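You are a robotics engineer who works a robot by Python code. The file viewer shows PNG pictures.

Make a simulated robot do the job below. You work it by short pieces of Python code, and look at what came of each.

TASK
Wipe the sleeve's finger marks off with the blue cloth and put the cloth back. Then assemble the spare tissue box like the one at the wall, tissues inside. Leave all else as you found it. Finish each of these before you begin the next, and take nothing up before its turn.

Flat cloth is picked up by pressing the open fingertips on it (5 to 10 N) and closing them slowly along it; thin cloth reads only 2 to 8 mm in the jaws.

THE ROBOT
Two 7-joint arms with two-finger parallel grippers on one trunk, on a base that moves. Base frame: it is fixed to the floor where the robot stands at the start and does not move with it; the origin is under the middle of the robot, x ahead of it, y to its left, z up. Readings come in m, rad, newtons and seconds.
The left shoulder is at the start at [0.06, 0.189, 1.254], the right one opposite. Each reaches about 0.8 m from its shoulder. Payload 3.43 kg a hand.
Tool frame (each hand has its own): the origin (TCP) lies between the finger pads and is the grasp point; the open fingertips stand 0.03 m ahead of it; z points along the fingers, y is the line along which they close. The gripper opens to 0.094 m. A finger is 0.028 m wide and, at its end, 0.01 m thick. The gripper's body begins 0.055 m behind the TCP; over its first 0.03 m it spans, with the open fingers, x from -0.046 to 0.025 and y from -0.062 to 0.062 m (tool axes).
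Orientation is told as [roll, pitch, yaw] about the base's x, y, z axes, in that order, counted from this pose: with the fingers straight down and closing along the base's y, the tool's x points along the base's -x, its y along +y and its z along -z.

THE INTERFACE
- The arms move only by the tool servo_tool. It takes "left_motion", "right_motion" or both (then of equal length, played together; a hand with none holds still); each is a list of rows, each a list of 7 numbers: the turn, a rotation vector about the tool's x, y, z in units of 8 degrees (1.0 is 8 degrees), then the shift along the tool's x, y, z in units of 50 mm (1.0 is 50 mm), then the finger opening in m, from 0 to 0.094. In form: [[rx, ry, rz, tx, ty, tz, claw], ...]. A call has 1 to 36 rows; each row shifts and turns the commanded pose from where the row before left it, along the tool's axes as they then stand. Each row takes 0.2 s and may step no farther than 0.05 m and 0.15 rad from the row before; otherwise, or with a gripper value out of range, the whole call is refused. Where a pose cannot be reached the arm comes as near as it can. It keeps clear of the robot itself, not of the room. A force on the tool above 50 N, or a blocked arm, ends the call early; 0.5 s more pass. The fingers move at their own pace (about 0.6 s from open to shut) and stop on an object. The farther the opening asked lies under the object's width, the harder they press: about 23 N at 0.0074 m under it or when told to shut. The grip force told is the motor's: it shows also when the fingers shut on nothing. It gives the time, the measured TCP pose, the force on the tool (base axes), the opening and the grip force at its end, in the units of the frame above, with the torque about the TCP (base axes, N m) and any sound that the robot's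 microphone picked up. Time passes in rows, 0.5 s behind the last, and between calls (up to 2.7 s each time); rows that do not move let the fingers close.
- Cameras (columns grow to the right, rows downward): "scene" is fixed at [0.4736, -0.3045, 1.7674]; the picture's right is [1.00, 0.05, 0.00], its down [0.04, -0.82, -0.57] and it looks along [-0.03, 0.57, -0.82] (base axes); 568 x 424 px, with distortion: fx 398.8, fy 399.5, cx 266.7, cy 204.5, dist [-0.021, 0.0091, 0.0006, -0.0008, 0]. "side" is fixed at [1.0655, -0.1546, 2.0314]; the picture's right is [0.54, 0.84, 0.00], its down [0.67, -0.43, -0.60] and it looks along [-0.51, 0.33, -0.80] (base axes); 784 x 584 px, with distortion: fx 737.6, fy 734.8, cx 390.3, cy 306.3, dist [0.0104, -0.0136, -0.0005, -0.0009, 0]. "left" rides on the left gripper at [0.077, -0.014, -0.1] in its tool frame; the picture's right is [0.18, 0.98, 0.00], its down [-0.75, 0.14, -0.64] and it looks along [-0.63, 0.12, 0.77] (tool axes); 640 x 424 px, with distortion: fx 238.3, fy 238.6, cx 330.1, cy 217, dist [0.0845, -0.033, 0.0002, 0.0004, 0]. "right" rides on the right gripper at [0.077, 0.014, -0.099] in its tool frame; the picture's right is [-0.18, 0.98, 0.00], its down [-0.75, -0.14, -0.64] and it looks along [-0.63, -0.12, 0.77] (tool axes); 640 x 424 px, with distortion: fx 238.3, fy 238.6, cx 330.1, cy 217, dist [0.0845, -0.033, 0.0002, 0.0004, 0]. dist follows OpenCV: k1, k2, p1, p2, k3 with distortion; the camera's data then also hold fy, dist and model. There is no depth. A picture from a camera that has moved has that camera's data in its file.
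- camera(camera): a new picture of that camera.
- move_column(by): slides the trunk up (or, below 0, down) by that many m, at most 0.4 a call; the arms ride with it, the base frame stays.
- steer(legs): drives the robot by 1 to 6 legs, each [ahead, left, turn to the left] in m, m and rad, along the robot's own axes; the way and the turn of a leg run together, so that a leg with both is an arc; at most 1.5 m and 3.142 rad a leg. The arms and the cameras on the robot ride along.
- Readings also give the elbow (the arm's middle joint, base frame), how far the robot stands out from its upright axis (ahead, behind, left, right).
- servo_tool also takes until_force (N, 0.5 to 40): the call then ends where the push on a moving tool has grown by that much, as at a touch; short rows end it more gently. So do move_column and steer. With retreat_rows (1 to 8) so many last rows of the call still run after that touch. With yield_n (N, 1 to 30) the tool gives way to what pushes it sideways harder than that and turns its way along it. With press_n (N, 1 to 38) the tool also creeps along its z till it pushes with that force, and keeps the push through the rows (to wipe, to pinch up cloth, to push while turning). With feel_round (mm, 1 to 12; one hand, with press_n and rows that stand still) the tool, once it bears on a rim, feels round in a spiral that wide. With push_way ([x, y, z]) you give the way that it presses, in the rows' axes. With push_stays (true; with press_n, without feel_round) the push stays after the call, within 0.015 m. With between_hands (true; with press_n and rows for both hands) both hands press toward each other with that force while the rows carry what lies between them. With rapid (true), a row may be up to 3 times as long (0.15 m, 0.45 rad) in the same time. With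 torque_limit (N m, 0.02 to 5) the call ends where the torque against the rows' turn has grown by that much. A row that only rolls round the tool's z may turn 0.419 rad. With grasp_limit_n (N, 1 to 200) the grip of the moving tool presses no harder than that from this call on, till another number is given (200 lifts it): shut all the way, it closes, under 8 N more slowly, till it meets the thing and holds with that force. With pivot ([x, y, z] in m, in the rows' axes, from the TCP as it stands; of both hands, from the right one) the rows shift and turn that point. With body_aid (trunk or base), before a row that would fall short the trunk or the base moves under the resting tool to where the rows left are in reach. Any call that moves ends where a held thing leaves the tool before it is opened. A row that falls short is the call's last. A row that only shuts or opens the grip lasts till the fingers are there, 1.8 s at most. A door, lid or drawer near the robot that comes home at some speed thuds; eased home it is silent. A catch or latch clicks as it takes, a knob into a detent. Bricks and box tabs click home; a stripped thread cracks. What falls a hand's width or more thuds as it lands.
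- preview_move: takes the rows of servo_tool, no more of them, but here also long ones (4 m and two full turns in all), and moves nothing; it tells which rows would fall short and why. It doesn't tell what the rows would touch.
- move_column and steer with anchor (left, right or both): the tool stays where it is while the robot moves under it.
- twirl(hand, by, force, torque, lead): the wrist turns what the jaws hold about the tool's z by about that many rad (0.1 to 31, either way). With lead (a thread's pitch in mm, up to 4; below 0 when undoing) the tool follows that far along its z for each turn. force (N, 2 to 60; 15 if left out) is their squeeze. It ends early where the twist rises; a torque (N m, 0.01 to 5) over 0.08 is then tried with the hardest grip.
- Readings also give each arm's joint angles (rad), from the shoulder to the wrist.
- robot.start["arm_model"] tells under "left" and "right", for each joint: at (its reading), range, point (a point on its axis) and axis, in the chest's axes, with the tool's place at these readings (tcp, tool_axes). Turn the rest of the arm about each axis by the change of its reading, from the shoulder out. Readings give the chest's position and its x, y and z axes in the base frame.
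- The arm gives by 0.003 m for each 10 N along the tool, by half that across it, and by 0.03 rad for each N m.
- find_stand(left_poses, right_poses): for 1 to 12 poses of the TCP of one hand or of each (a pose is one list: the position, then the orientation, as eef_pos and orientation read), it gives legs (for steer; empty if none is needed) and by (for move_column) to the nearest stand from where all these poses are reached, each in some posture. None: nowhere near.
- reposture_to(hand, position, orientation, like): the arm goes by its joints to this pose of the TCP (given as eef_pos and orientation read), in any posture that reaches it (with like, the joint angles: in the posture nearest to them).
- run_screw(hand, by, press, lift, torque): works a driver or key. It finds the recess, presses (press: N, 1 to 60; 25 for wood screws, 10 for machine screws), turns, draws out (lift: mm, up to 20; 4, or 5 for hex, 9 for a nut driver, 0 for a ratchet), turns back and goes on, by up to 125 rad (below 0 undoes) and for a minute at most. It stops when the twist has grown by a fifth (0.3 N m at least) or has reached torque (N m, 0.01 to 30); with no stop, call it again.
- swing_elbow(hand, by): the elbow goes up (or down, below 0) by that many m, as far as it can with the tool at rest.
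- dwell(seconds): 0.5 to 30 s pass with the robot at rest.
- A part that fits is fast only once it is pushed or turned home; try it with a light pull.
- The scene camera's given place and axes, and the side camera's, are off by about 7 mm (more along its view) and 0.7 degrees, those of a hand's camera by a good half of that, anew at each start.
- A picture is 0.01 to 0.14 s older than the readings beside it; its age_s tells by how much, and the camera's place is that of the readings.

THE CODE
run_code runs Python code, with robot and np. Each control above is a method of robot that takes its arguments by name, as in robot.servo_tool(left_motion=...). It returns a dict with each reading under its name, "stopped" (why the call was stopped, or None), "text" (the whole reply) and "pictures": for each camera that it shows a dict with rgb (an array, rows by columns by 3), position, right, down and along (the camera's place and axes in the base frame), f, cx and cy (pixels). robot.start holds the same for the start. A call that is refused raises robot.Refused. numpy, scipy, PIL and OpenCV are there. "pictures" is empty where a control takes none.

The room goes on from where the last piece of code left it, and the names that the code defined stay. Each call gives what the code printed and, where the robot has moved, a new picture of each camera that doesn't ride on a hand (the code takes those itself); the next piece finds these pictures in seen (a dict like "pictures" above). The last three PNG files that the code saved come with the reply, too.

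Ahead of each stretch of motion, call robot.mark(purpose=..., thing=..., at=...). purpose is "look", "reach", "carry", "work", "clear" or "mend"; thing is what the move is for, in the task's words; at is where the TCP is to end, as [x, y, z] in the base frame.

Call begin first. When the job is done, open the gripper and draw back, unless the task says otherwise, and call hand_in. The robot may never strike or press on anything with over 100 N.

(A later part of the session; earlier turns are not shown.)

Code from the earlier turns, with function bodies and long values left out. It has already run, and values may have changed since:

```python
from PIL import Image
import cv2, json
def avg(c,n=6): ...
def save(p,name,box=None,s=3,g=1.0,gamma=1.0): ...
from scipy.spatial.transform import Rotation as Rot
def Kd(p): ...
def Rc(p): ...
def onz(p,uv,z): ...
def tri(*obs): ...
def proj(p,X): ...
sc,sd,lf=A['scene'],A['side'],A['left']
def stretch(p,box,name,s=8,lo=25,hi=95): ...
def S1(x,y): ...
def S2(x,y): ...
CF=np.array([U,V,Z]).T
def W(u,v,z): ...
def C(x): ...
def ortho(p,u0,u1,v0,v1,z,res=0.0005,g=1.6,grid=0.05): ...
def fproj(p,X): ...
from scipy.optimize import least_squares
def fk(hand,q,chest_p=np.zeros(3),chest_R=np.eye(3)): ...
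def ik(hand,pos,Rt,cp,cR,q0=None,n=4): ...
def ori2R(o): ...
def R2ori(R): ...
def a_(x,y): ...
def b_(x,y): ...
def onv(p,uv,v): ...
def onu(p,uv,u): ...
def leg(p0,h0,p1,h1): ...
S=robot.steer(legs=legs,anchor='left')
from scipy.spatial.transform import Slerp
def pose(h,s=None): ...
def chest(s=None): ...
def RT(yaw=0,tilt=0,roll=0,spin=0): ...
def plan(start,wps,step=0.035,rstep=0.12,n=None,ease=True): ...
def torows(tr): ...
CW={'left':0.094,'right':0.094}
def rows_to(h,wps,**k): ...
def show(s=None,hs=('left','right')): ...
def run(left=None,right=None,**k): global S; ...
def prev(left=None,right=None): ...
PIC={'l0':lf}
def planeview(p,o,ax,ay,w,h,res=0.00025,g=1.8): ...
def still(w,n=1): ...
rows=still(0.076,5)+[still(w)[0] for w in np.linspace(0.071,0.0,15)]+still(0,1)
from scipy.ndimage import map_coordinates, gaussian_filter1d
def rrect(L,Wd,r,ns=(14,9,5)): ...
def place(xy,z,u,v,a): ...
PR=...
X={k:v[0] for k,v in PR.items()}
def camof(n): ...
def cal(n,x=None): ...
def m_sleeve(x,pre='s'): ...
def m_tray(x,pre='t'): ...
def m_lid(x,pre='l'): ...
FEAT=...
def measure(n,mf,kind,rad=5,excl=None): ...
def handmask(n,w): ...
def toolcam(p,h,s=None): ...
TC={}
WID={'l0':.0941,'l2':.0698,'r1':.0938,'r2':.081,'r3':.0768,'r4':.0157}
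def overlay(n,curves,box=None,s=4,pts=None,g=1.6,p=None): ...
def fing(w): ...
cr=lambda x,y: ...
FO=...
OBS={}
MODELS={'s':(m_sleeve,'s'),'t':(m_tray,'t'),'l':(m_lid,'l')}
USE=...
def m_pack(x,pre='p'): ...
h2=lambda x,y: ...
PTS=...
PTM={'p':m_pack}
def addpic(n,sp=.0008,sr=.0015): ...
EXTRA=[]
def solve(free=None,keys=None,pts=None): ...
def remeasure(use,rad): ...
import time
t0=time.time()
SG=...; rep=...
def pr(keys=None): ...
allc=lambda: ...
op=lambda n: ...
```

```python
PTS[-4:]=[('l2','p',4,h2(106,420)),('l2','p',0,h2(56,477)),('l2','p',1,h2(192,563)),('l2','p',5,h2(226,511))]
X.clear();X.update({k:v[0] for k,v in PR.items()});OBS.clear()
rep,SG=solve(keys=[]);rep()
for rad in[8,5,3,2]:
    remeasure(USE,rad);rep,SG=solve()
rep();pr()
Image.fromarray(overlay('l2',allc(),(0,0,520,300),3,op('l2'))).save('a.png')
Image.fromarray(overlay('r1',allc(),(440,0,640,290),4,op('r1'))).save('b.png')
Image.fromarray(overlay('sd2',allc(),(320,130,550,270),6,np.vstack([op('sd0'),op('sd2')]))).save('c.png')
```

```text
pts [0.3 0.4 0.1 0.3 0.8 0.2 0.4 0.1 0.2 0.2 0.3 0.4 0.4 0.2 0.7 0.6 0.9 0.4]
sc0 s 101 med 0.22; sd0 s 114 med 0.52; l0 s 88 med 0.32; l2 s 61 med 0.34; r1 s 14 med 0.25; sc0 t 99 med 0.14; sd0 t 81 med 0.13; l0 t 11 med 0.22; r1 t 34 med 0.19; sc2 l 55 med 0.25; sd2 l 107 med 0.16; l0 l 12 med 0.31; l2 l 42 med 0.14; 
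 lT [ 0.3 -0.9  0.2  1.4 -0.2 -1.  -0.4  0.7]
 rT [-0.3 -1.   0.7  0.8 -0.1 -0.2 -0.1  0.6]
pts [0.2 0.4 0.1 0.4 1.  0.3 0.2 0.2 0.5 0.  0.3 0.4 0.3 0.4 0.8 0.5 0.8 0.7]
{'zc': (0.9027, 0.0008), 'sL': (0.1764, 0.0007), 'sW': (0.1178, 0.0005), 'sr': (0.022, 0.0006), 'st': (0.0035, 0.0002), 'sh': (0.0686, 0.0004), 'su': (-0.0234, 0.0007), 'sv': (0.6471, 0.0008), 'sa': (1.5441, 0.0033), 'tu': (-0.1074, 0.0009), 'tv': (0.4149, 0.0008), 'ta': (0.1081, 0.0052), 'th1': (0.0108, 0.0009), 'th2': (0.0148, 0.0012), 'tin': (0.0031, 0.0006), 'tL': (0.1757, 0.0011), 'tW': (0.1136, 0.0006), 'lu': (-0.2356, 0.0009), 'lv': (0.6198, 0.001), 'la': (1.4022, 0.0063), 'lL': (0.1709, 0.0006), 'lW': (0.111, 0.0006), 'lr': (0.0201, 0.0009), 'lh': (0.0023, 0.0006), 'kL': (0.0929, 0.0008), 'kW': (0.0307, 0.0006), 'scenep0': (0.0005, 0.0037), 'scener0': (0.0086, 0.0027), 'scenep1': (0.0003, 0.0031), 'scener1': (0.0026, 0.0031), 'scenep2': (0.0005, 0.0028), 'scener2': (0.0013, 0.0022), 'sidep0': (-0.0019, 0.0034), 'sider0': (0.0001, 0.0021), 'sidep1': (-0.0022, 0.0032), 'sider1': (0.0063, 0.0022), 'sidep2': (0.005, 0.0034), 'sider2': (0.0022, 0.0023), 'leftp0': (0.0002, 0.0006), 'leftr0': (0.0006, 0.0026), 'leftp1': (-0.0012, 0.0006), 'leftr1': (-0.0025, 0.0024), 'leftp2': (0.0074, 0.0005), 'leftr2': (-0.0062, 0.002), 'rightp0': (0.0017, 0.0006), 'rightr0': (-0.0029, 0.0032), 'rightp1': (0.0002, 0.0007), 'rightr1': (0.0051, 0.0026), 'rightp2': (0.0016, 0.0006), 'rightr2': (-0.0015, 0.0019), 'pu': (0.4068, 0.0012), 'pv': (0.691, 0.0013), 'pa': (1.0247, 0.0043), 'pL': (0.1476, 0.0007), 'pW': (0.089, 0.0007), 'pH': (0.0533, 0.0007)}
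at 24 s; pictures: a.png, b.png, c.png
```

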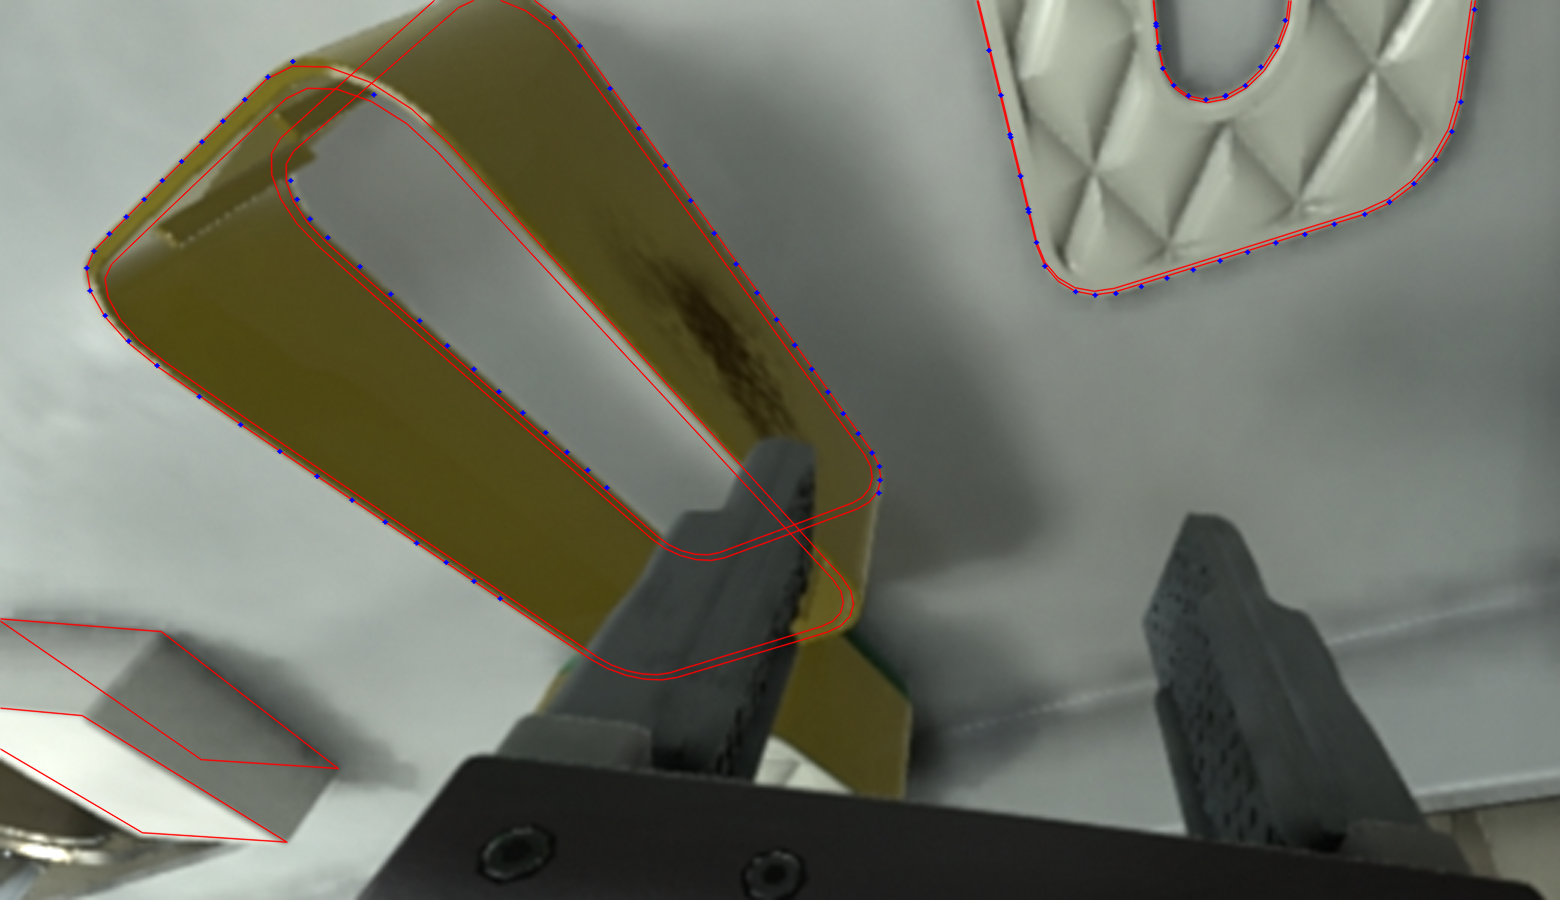

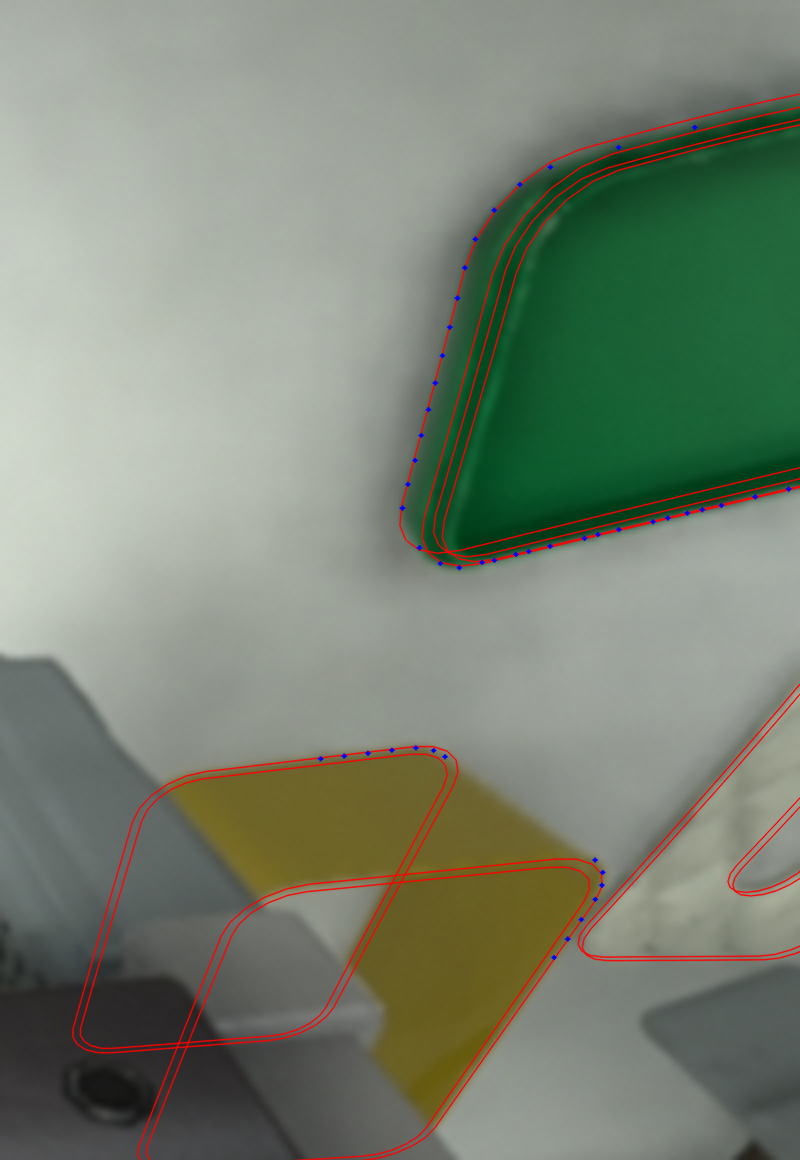

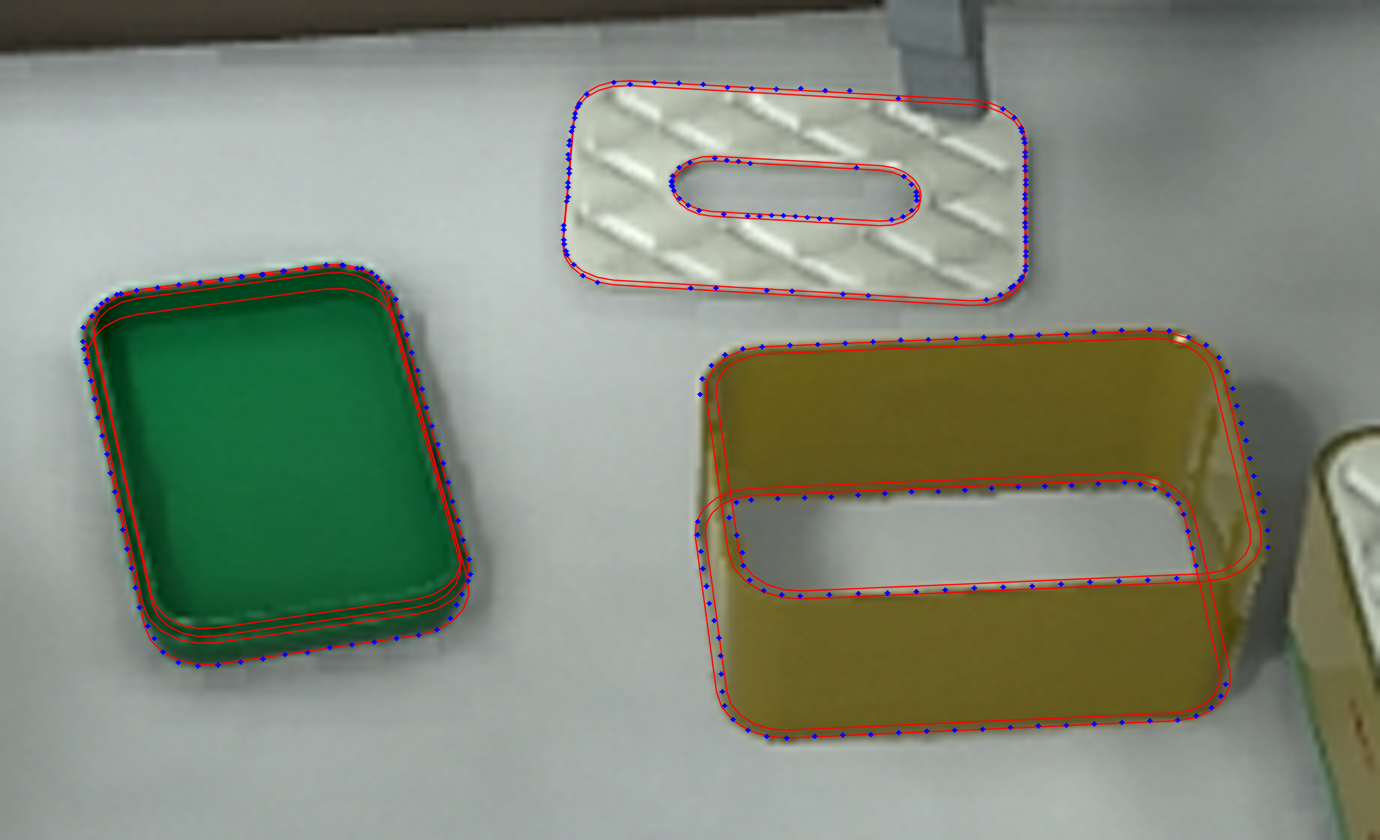

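```python
cp,cR=chest()
for nm,h,p,R in [('wipe','right',W(.18,.56,.95),RT(-87,-68)),('wipe','right',W(.18,.47,.94),RT(-87,-68)),('wait','right',W(.33,.42,1.02),RT(-87,-60)),('grip','left',W(0.034,.646,.955),RT(-1.5)),('hold','left',W(0.03,.52,.955),RT(-175))]:
    print(nm,ik(h,p,R,cp,cR,S[h+'_joint angles']))
rr=rows_to('right',[(W(.612,.326,1.0),RT(-5.5),0),(W(.50,.38,1.04),RT(-45,-15),0),(W(.33,.42,1.02),RT(-87,-60),0)])
rl=rows_to('left',[(W(-.02,.645,1.06),RT(-10,2),0.04),(W(0.034,.645,1.02),RT(-1.5),0.034)],n=len(rr))
print(len(rr));prev(rl,rr)
```

```text
wipe (np.float64(0.014279798461324099), array([ 0.1781,  1.0616,  0.8175,  0.7217, -1.9267, -1.3045, -2.6128]))
wipe (np.float64(0.01739330353491244), array([ 0.2139,  0.7234,  1.2941,  0.771 , -1.9013, -1.2348, -2.8074]))
wait (np.float64(0.0013094969240655962), array([ 0.6077,  0.9326,  0.2371,  1.731 , -2.3093, -1.1988, -2.9407]))
grip (np.float64(8.902971868303827e-08), array([-0.2308,  1.5024, -0.3693,  1.1023,  0.0011,  0.905 ,  0.1992]))
hold (np.float64(0.0040229419021431964), array([-0.2777,  0.5236,  1.0399,  0.9457,  0.0315,  0.6237, -2.8104]))
22
right hand would fall short: row 14, 15, 16, 17, 18, 19, 20 (row 14: joint 6 at its end (1 is at the shoulder); short by 0.005 m and 0.035 rad; another posture of the arm reaches the last pose; with body_aid the robot looks for a place from which the rows are in reach)
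at 24 s; pictures: scene, side
```

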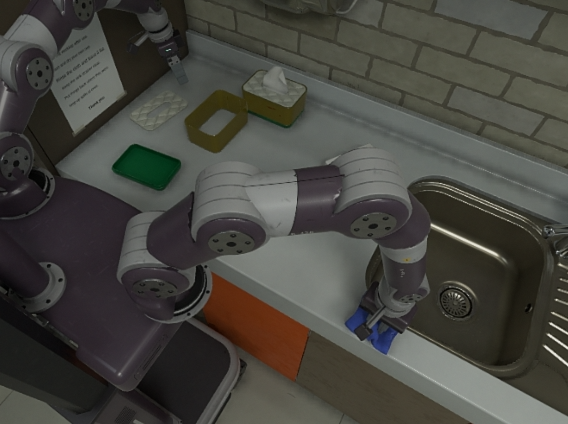

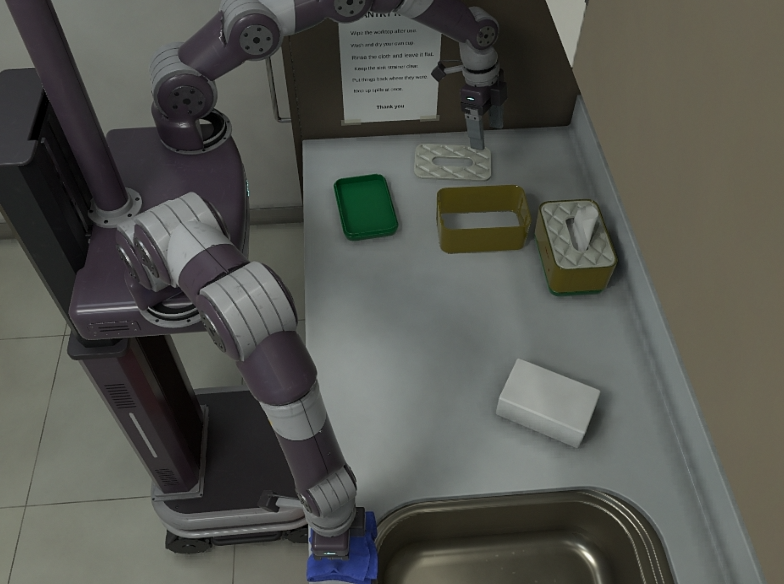

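```python
def sleeveT(u,v,ang,phi=0,lift=0):
    # sleeve frame: x long axis, +y = marked face, origin bottom centre; phi leans it on its clean bottom edge
    R=CF@Rot.from_euler('z',np.radians(ang)).as_matrix();o=W(u,v,X['zc']+lift)
    e=np.array([0,-.058,0]);Rp=Rot.from_euler('x',np.radians(phi)).as_matrix()
    return o+R@(e-Rp@e),R@Rp
o0,Rs0=sleeveT(X['su'],X['sv'],88.5)
gp=np.array([0,-.0567,.052]);gR=Rs0.T@RT(-1.5)
def lgrip(*a,**k):
    o,R=sleeveT(*a,**k);return o+R@gp,R@gR
def track(h,poses,q=None):
    q=np.array(S[h+'_joint angles']) if q is None else q;cp,cR=chest()
    for p,R in poses:
        e,q=ik(h,p,R,cp,cR,q,n=1);print('  ',h,C(p),round(e,4),q.round(2))
    return q
for th,phi,c in[(-175,45,(.1,.48)),(-160,45,(.1,.48)),(135,40,(.08,.55)),(150,40,(.1,.52)),(165,45,(.1,.5))]:
    print(th,phi)
    track('left',[lgrip(X['su'],X['sv'],88.5),lgrip(.07,.6,88.5+th/2),lgrip(*c,88.5+th*.9,phi/3),lgrip(*c,88.5+th,phi)])
    o,R=sleeveT(*c,88.5+th,phi)
    Rr=R@np.array([[1,0,0],[0,0,1],[0,-1,0]]).T
    track('right',[(o+R@np.array([x,.058+.04,.035]),Rr) for x in(-.045,.045)])
```

```text
-175 45
   left [0.0333 0.6456 0.9547] 0.0 [-0.23  1.53 -0.42  1.13  0.    0.91  0.2 ]
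   left [0.071  0.5433 0.9547] 0.0119 [-0.38  1.17 -0.14  1.53 -0.06  0.61 -1.12]
   left [0.0345 0.4548 0.9533] 0.0 [-0.23  0.79  0.24  1.98 -1.46 -0.22 -1.08]
   left [0.0063 0.4743 0.9404] 0.0058 [ 0.12  0.96  0.33  1.74 -1.71 -0.78 -1.44]
   right [0.1248 0.5266 1.0378] 0.0 [-0.04  1.02 -0.16  1.84  1.15  0.88 -0.99]
   right [0.1303 0.4368 1.0378] 0.0011 [-0.04  0.85 -0.05  2.17  1.38  0.8  -1.33]
-160 45
   left [0.0333 0.6456 0.9547] 0.0 [-0.23  1.53 -0.42  1.13  0.    0.91  0.2 ]
   left [0.0784 0.5439 0.9547] 0.0075 [-0.39  1.27 -0.35  1.66 -0.05  0.58 -0.99]
   left [0.0421 0.4402 0.9533] 0.0 [-0.29  0.86  0.08  2.16 -0.77 -0.24 -1.48]
   left [0.011  0.4502 0.9404] 0.0042 [ 0.11  0.98  0.25  2.02 -1.24 -0.8  -1.73]
   right [0.1119 0.5314 1.0378] 0.0172 [-0.1   1.08 -0.22  1.75  0.97  0.93 -0.96]
   right [0.1404 0.4461 1.0378] 0.0001 [-0.02  0.73  0.29  1.79  1.    0.93 -1.16]
135 40
   left [0.0333 0.6456 0.9547] 0.0 [-0.23  1.53 -0.42  1.13  0.    0.91  0.2 ]
   left [0.0931 0.6518 0.9547] 0.0112 [-0.31  1.48 -0.23  0.94  0.04  0.93  1.42]
   left [0.0456 0.6095 0.9536] 0.017 [-0.19  1.3  -0.06  1.11  0.23  0.93  2.11]
   left [0.0178 0.6156 0.9434] 0.071 [-0.05  1.39 -0.21  1.28  0.56  0.93  2.05]
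   right [0.1395 0.5527 1.0298] 0.0 [-0.12  0.31  1.04  1.47  2.26  0.63 -1.24]
   right [0.0742 0.4907 1.0298] 0.0 [-0.37 -0.07  1.51  1.31  2.54  0.52 -1.28]
150 40
   left [0.0333 0.6456 0.9547] 0.0 [-0.23  1.53 -0.42  1.13  0.    0.91  0.2 ]
   left [0.0861 0.6544 0.9547] 0.0131 [-0.29  1.46 -0.21  0.93  0.05  0.93  1.52]
   left [0.0527 0.5699 0.9536] 0.0065 [-0.22  1.21  0.03  1.17  0.25  0.9   2.37]
   left [0.0229 0.5672 0.9434] 0.0327 [-0.02  1.36 -0.22  1.43  0.71  0.93  2.1 ]
   right [0.1568 0.538  1.0298] 0.0 [ 0.01  0.48  0.76  1.61  1.86  0.75 -1.21]
   right [0.1097 0.4613 1.0298] 0.0 [-0.16  0.26  0.97  1.77  2.19  0.79 -1.44]
165 45
   left [0.0333 0.6456 0.9547] 0.0 [-0.23  1.53 -0.42  1.13  0.    0.91  0.2 ]
   left [0.0789 0.656  0.9547] 0.0294 [-0.28  1.35 -0.18  1.15  0.09  0.71  1.59]
   left [0.0411 0.5382 0.9533] 0.0001 [-0.19  1.11 -0.02  1.52  0.4   0.67  2.42]
   left [0.01   0.5267 0.9404] 0.0115 [ 0.07  1.31 -0.15  1.6   0.94  0.93  2.  ]
   right [0.1392 0.5353 1.0378] 0.0 [-0.02  0.58  0.58  1.58  1.46  0.74 -0.99]
   right [0.1136 0.449  1.0378] 0.0 [-0.11  0.37  0.72  1.86  1.79  0.73 -1.31]
at 24 s; pictures: none, as the robot has not moved
```

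```python
RW=np.array([[1,0,0],[0,0,1],[0,-1,0]]).T
def rwipe(o,R,x,z,d): return o+R@np.array([x,.058+.03+d,z]),R@RW
for th,phi,c in[(165,40,(.1,.48)),(168,42,(.11,.46)),(-175,45,(.11,.46))]:
    print(th,phi,c)
    wl=[(W(0.034,.645,1.02),RT(-1.5),.03),(*lgrip(X['su'],X['sv'],88.5),0),(*lgrip(.02,.61,88.5+th*.15),0),(*lgrip(.085,.56,88.5+th*.5),0),(*lgrip(*c,88.5+th*.92,phi/3),0),(*lgrip(*c,88.5+th,phi),0)]
    prev(left=rows_to('left',wl,n=36,ease=False))
    o,R=sleeveT(*c,88.5+th,phi)
    wr=[(W(.612,.326,1.0),RT(-5.5),0),(*rwipe(o,R,0,.035,.12),0)]+[(*rwipe(o,R,x,z,.005),0) for x,z in[(-.05,.055),(.05,.055),(.05,.015),(-.05,.015)]]
    prev(right=rows_to('right',wr,n=36,ease=False)); print(C(wr[1][0]))
```

```text
165 40 (0.1, 0.48)
every row is in reach
every row is in reach
[0.2182 0.445  1.1005]
168 42 (0.11, 0.46)
every row is in reach
every row is in reach
[0.223  0.4329 1.1067]
-175 45 (0.11, 0.46)
left hand would fall short: row 32, 33, 34, 35, 36 (row 32: joint 3, 7 at its end (1 is at the shoulder); short by 0.005 m and 0.105 rad; another posture of the arm reaches the last pose; with body_aid the robot looks for a place from which the rows are in reach)
right hand would fall short: row 20 (row 20: joint 6 at its end (1 is at the shoulder); short by 0.006 m and 0.017 rad; another posture of the arm reaches the last pose; with body_aid the robot looks for a place from which the rows are in reach)
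[0.2151 0.4664 1.1156]
at 24 s; pictures: scene, side
```

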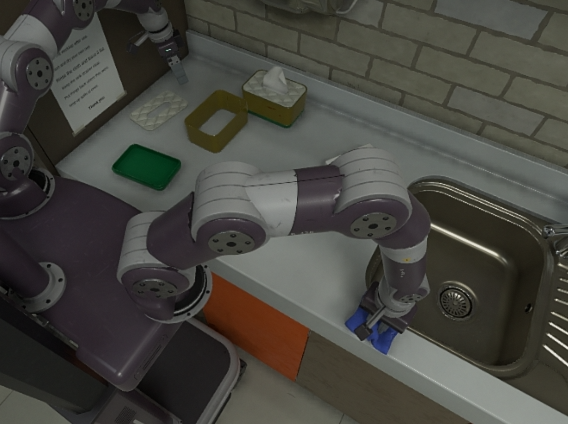

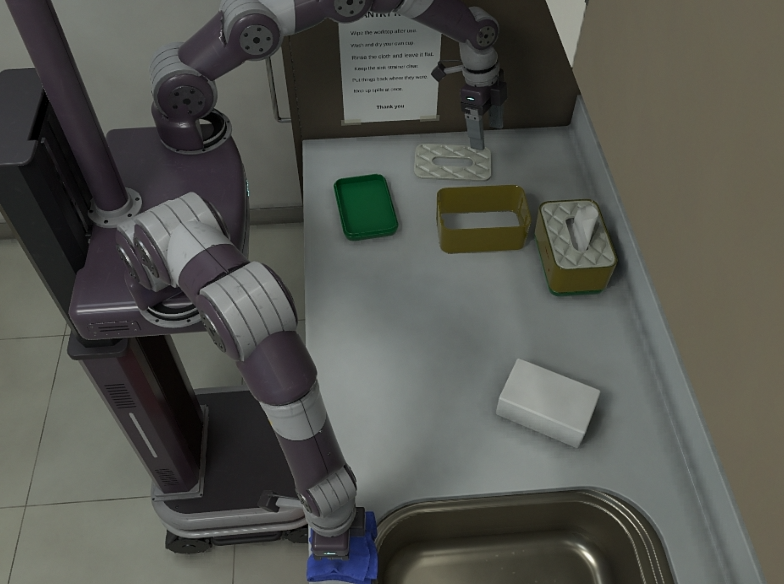

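```python
oW,RWs=sleeveT(.1,.48,88.5+165,40)
rr=rows_to('right',[(W(.612,.326,1.0),RT(-5.5),0),(W(.30,.40,1.09),Slerp([0,1],Rot.from_matrix([RT(-5.5),RWs@RW]))(0.8).as_matrix(),0)])
rl=rows_to('left',[(W(-.02,.645,1.06),RT(-10,2),0.04),(W(0.034,.645,1.02),RT(-1.5),0.034)],n=len(rr))
robot.mark(purpose='reach',thing='sleeve',at=list(W(0.034,.645,1.02)))
run(rl,rr)
def snap(h,n,k=4):
    PIC[n]=avg(h,k)
    if h in CW: WID[n]=S[h+'_width'];addpic(n);ST[n]=S
    for q in PR: X.setdefault(q,PR[q][0])
    return PIC[n]
ST={}
snap('left','l5');snap('right','r5')
Image.fromarray(overlay('l5',allc(),None,2)).save('a.png');Image.fromarray(overlay('r5',allc(),None,2)).save('b.png')
save(snap('side','sd5'),'c.png',(260,200,480,400),5,1.6)
```

```text
t 28.1 stopped None chest z 1.2539
left uvz [0.0335 0.6431 1.0201] yaw/tilt/roll [-1.58  0.11  0.  ] w 0.0331 grip 0.1 F [-1.2 -0.4 -1.4] M [-0.02 -0.02  0.01]
right uvz [0.3007 0.3986 1.0888] yaw/tilt/roll [-14.36   0.63  39.88] w 0.0145 grip 19.3 F [ 0.1  0.2 -0.5] M [ 0.   -0.09  0.03]
  >> left joints allow a turn about the tool's z of: [3.142, -2.793]
  >> right joints allow a turn about the tool's z of: [4.189, -1.92]
at 28 s; pictures: scene, side, a.png, b.png, c.png
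```

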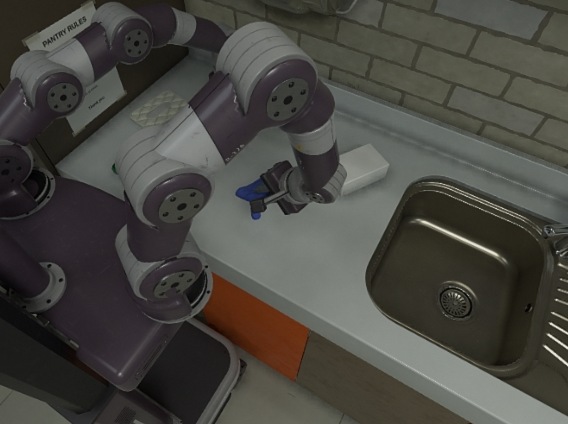

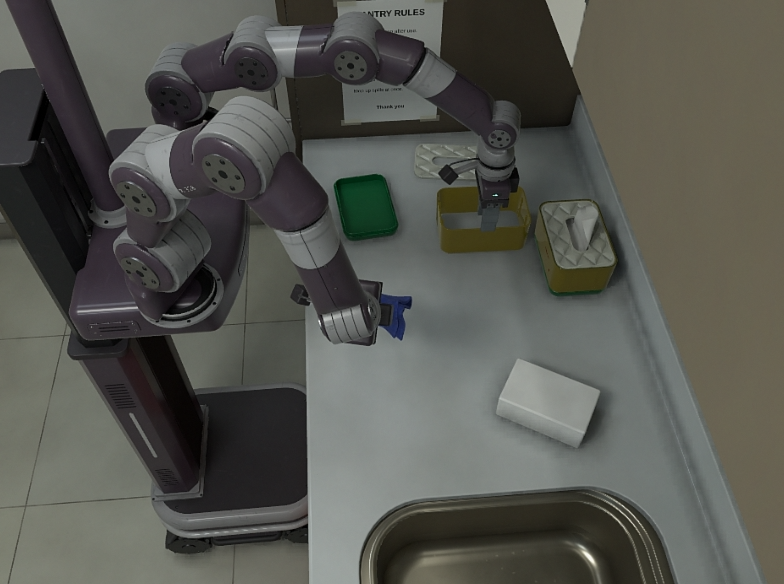

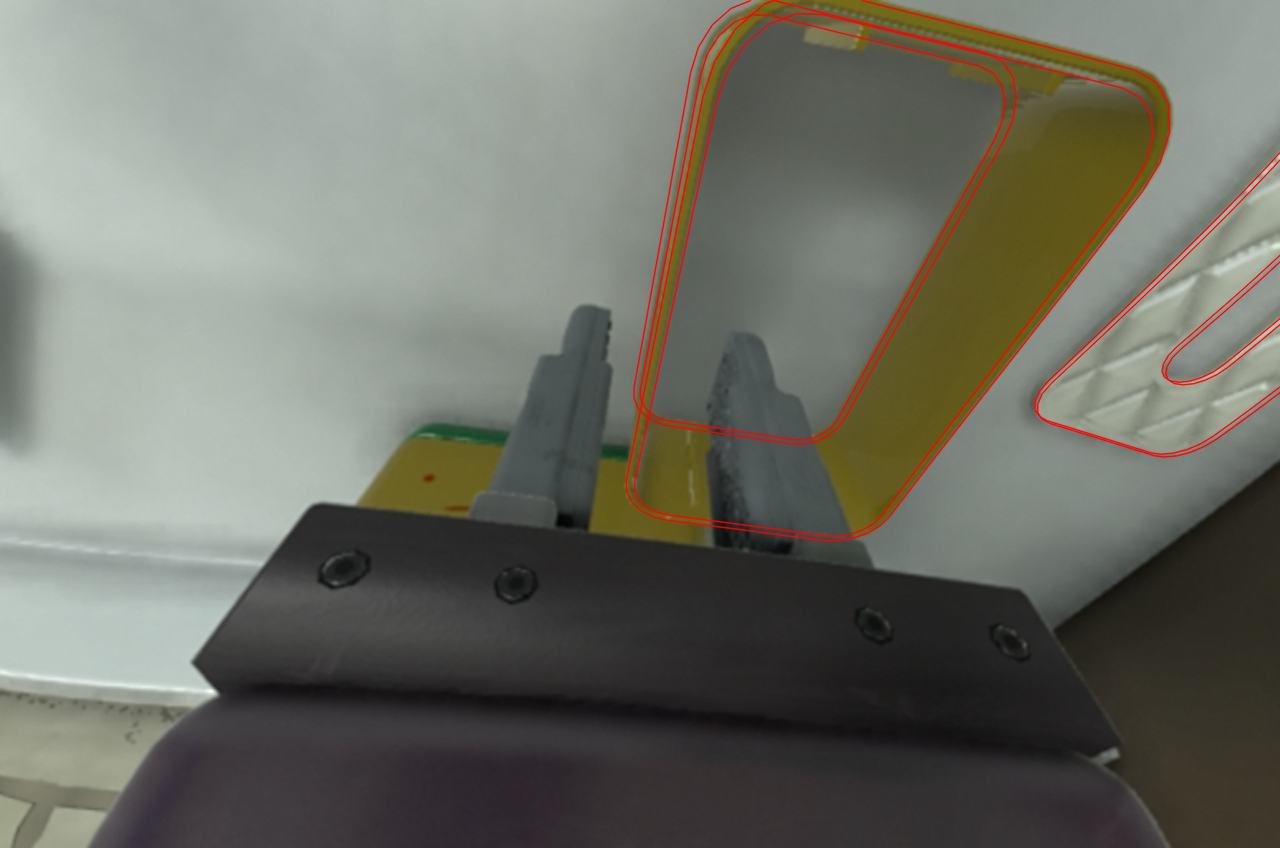

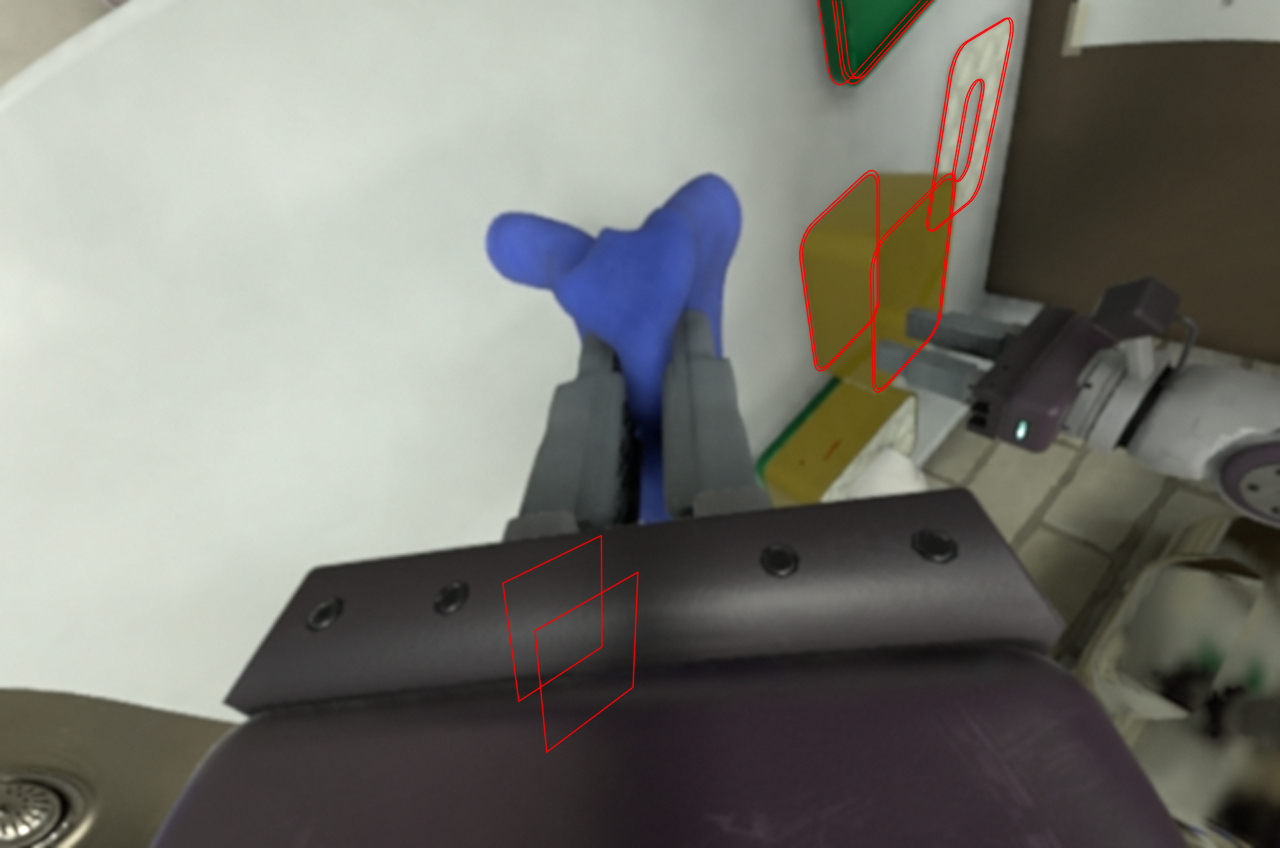

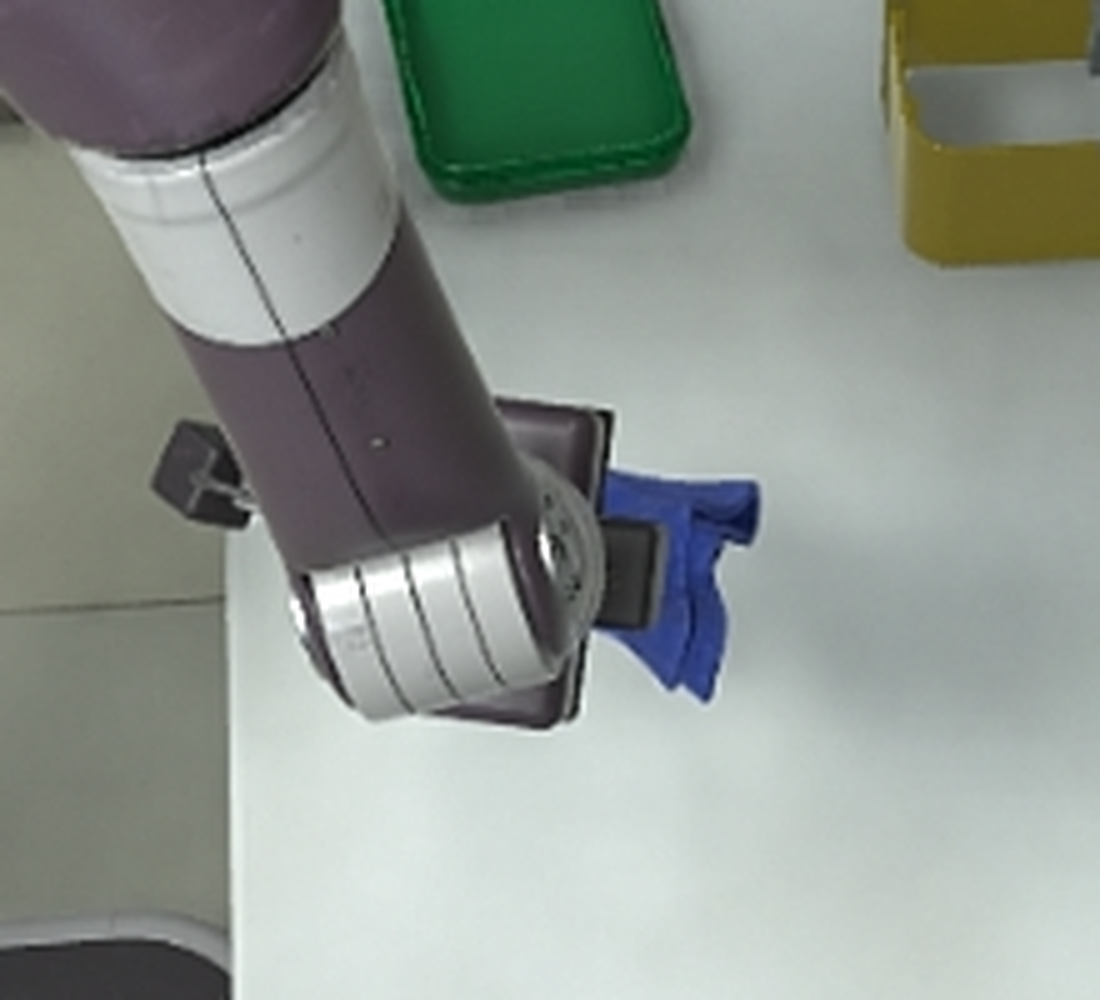

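```python
def measure(n,mf,kind,rad=5,excl=None):
    p=cal(n);cur,fill=mf(X);px=[fproj(p,c) for c in cur];h,w=p['rgb'].shape[:2];ss=4
    M=np.zeros((h*ss,w*ss),np.uint8);q=lambda a:np.round((np.array(a)+.5)*ss-.5).astype(np.int32)
    N=len(px[0])
    for a,b in zip(px[:-1],px[1:]):
        for j in range(N): cv2.fillPoly(M,[q([a[j],a[(j+1)%N],b[(j+1)%N],b[j]])],1)
    if fill: cv2.fillPoly(M,[q(px[0])],1);cv2.fillPoly(M,[q(px[-1])],1)
    G=p['rgb'].astype(float)
    F={'s':-G[...,2],'t':-G[...,0],'l':G[...,0]+G[...,1]-1.4*G[...,2]}[kind]
    out=[];ts=np.arange(-rad-2,rad+2.01,0.25);at=lambda e:G[int(np.clip(round(e[1]),0,h-1)),int(np.clip(round(e[0]),0,w-1))];ch=lambda c:(c[0]+c[1])/2-c[2]
    for ci,a in enumerate(px):
        for j in range(N):
            if not(rad<a[j,0]<w-rad and rad<a[j,1]<h-rad):continue
            t=a[(j+1)%N]-a[j-1]
            if np.linalg.norm(t)<0.3: continue
            t/=np.linalg.norm(t);nr=np.array([t[1],-t[0]])
            g=lambda d:M[tuple(np.clip(q(a[j]+d*nr),0,[w*ss-1,h*ss-1])[::-1])]
            if g(.45)==g(-.45):continue
            if g(.45): nr=-nr
            if g(1.5) or g(2.5): continue
            if excl is not None and excl[int(a[j,1]),int(a[j,0])]: continue
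            pr=map_coordinates(F,(a[j]+ts[:,None]*nr)[:,::-1].T,order=1,mode='nearest')
            d=-gaussian_filter1d(pr,2.5,order=1);k=8+np.argmax(d[8:-8])
            if k<=8 or k>=len(ts)-9 or pr[k-8]-pr[k+8]<(12 if kind=='l' else 20):continue
            tt=ts[k]+0.25*0.5*(d[k-1]-d[k+1])/(d[k-1]-2*d[k]+d[k+1]);e=a[j]+tt*nr
            ins=at(e-2*nr);ou=at(e+3*nr)
            if kind=='t' and ins[1]-ins[0]<12: continue
            if kind=='s' and (ch(ou)>15 or ch(ins)<12): continue
            out.append((ci*N+j,*e,*nr))
    return np.array(out).reshape(-1,5)
PR['stap']=(0,0.002);X['stap']=0
def m_sleeve(x,pre='s'):
    f=lambda d:rrect(x['sL']-2*d,x['sW']-2*d,x['sr']-d);q=(x[pre+'u'],x[pre+'v'],x[pre+'a']);z=x.get(pre+'z',x['zc'])
    return [place(f(x['stap']),z,*q),place(f(0),z+x['sh'],*q),place(f(x['st']),z+x['sh'],*q),place(f(x['st']+x['stap']),z,*q)],False
MODELS['s']=(m_sleeve,'s')
USE+=[('l5','s'),('l5','l'),('r5','s'),('r5','t')]
for rad in[6,4,3,2]:
    remeasure(USE,rad);rep,SG=solve()
rep();pr()
Image.fromarray(overlay('l5',allc(),(290,0,640,280),4,op('l5'))).save('a.png')
save(PIC['l5'],'b.png',(330,0,600,130),5,1.8)
```

```text
sc0 s 100 med 0.22; sd0 s 108 med 0.22; l0 s 92 med 0.15; l2 s 69 med 0.19; r1 s 15 med 0.12; sc0 t 99 med 0.11; sd0 t 79 med 0.17; l0 t 11 med 0.36; r1 t 38 med 0.33; sc2 l 107 med 0.26; sd2 l 124 med 0.15; l0 l 24 med 0.26; l2 l 45 med 0.27; l5 s 73 med 0.1; l5 l 61 med 0.26; r5 s 53 med 0.08; r5 t 31 med 0.11; 
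 lT [ 0.5 -0.8  0.4  1.4 -0.4 -1.1 -0.6  0.6]
 rT [-0.3 -1.   0.6  0.8 -0.  -0.2 -0.   0.7]
pts [0.2 0.1 0.1 0.5 0.9 0.4 0.3 0.3 0.5 0.2 0.2 0.4 0.2 0.8 1.  0.5 0.7 0.4]
{'zc': (0.9014, 0.0007), 'sL': (0.1799, 0.0006), 'sW': (0.12, 0.0004), 'sr': (0.0223, 0.0004), 'st': (0.0032, 0.0001), 'sh': (0.0683, 0.0003), 'su': (-0.0235, 0.0006), 'sv': (0.648, 0.0007), 'sa': (1.544, 0.0025), 'tu': (-0.1077, 0.0008), 'tv': (0.416, 0.0007), 'ta': (0.1072, 0.0049), 'th1': (0.0111, 0.0007), 'th2': (0.015, 0.0011), 'tin': (0.0031, 0.0006), 'tL': (0.1755, 0.001), 'tW': (0.1133, 0.0006), 'lu': (-0.2367, 0.0008), 'lv': (0.621, 0.0008), 'la': (1.4044, 0.0048), 'lL': (0.1707, 0.0006), 'lW': (0.1109, 0.0006), 'lr': (0.0201, 0.0008), 'lh': (0.0021, 0.0004), 'kL': (0.0919, 0.0007), 'kW': (0.0322, 0.0005), 'scenep0': (-0.0008, 0.0033), 'scener0': (0.0107, 0.0025), 'scenep1': (0.0021, 0.0028), 'scener1': (0.0039, 0.0027), 'scenep2': (0.0028, 0.0027), 'scener2': (0.0007, 0.002), 'sidep0': (-0.0032, 0.0032), 'sider0': (0.0008, 0.0018), 'sidep1': (-0.0008, 0.0028), 'sider1': (0.0079, 0.0021), 'sidep2': (0.0075, 0.0031), 'sider2': (0.0016, 0.0021), 'leftp0': (-0.0001, 0.0005), 'leftr0': (0.0, 0.0018), 'leftp1': (-0.0011, 0.0005), 'leftr1': (-0.0008, 0.0018), 'leftp2': (0.0069, 0.0005), 'leftr2': (-0.0054, 0.0017), 'rightp0': (0.0019, 0.0006), 'rightr0': (-0.0029, 0.0025), 'rightp1': (0.0001, 0.0006), 'rightr1': (0.0035, 0.0021), 'rightp2': (0.0017, 0.0005), 'rightr2': (-0.0019, 0.0017), 'pu': (0.4065, 0.001), 'pv': (0.6914, 0.001), 'pa': (1.027, 0.0042), 'pL': (0.1475, 0.0007), 'pW': (0.0885, 0.0007), 'pH': (0.054, 0.0006), 'stap': (0.0022, 0.0001)}
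at 28 s; pictures: a.png, b.png
```

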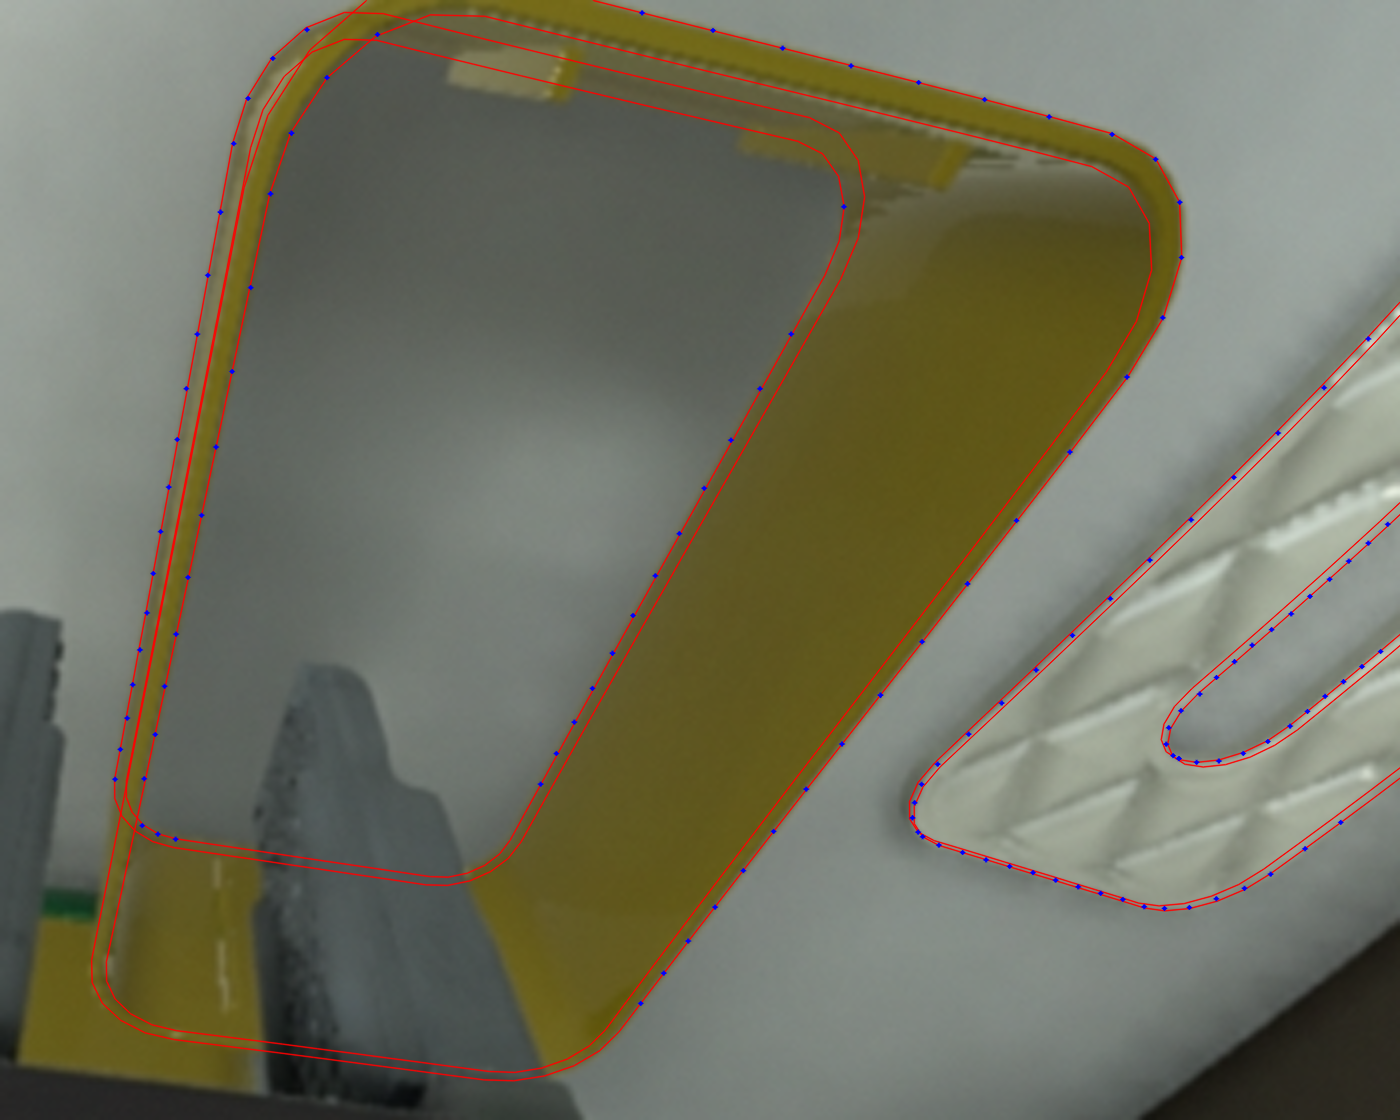

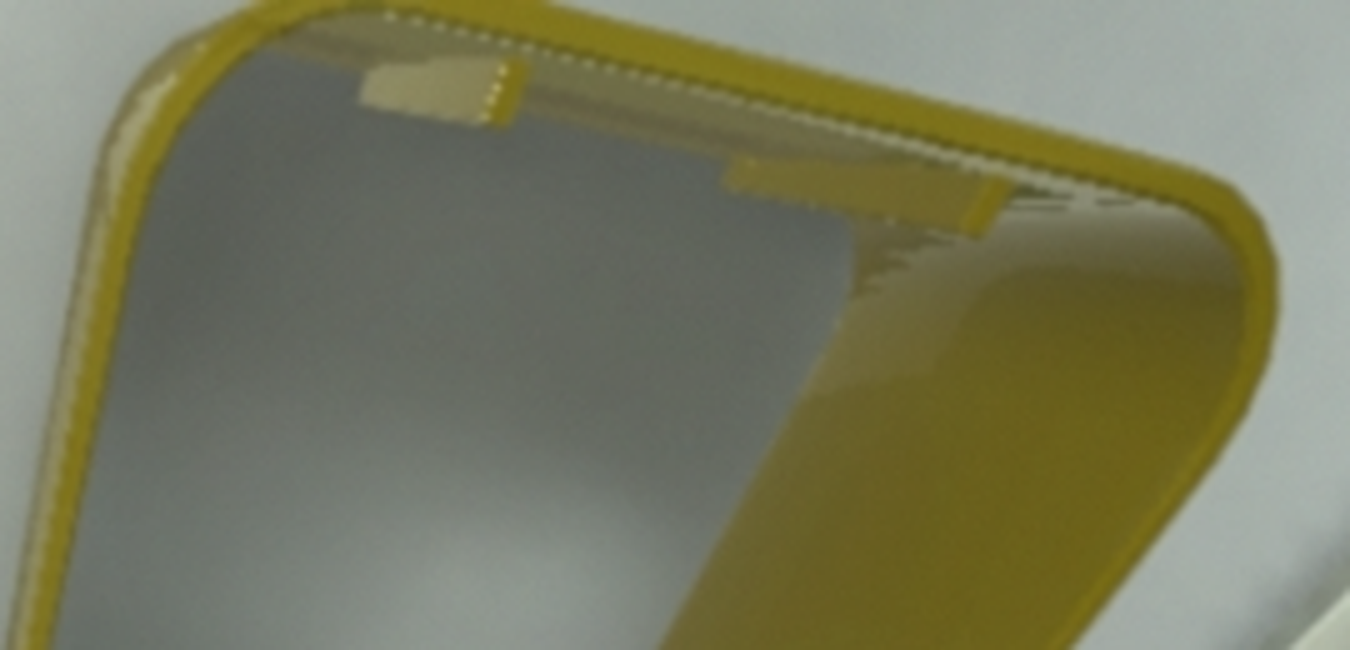

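```python
o0,Rs0=sleeveT(X['su'],X['sv'],88.5)
gp=np.array([0,-.058,.052]);gR=Rs0.T@RT(-1.5,0,1.7)
p,R=lgrip(X['su'],X['sv'],88.5)
robot.mark(purpose='reach',thing='sleeve',at=list(p))
rows=rows_to('left',[(p,R,0.022)],step=0.02)+still(0.012)+still(0,2)
run(left=rows)
snap('left','l6');Image.fromarray(overlay('l6',allc(),None,2)).save('a.png')
```

```text
t 30.4 stopped None chest z 1.2572
left uvz [0.0361 0.6477 0.9554] yaw/tilt/roll [-1.58 -0.23  1.89] w 0.0069 grip 23.0 F [ 0.4 -0.5 -0.3] M [ 0.03  0.06 -0.01]
right uvz [0.3006 0.3987 1.0885] yaw/tilt/roll [-14.42   0.63  40.45] w 0.0145 grip 18.2 F [ 0.2 -0.4 -0.5] M [-0.05 -0.12  0.  ]
  >> left_mean force: [-0.37, -0.21, 0.1]
  >> right_mean force: [-0.06, -0.06, -0.3]
  >> left joints allow a turn about the tool's z of: [3.142, -2.793]
at 30 s; pictures: scene, side, a.png
```

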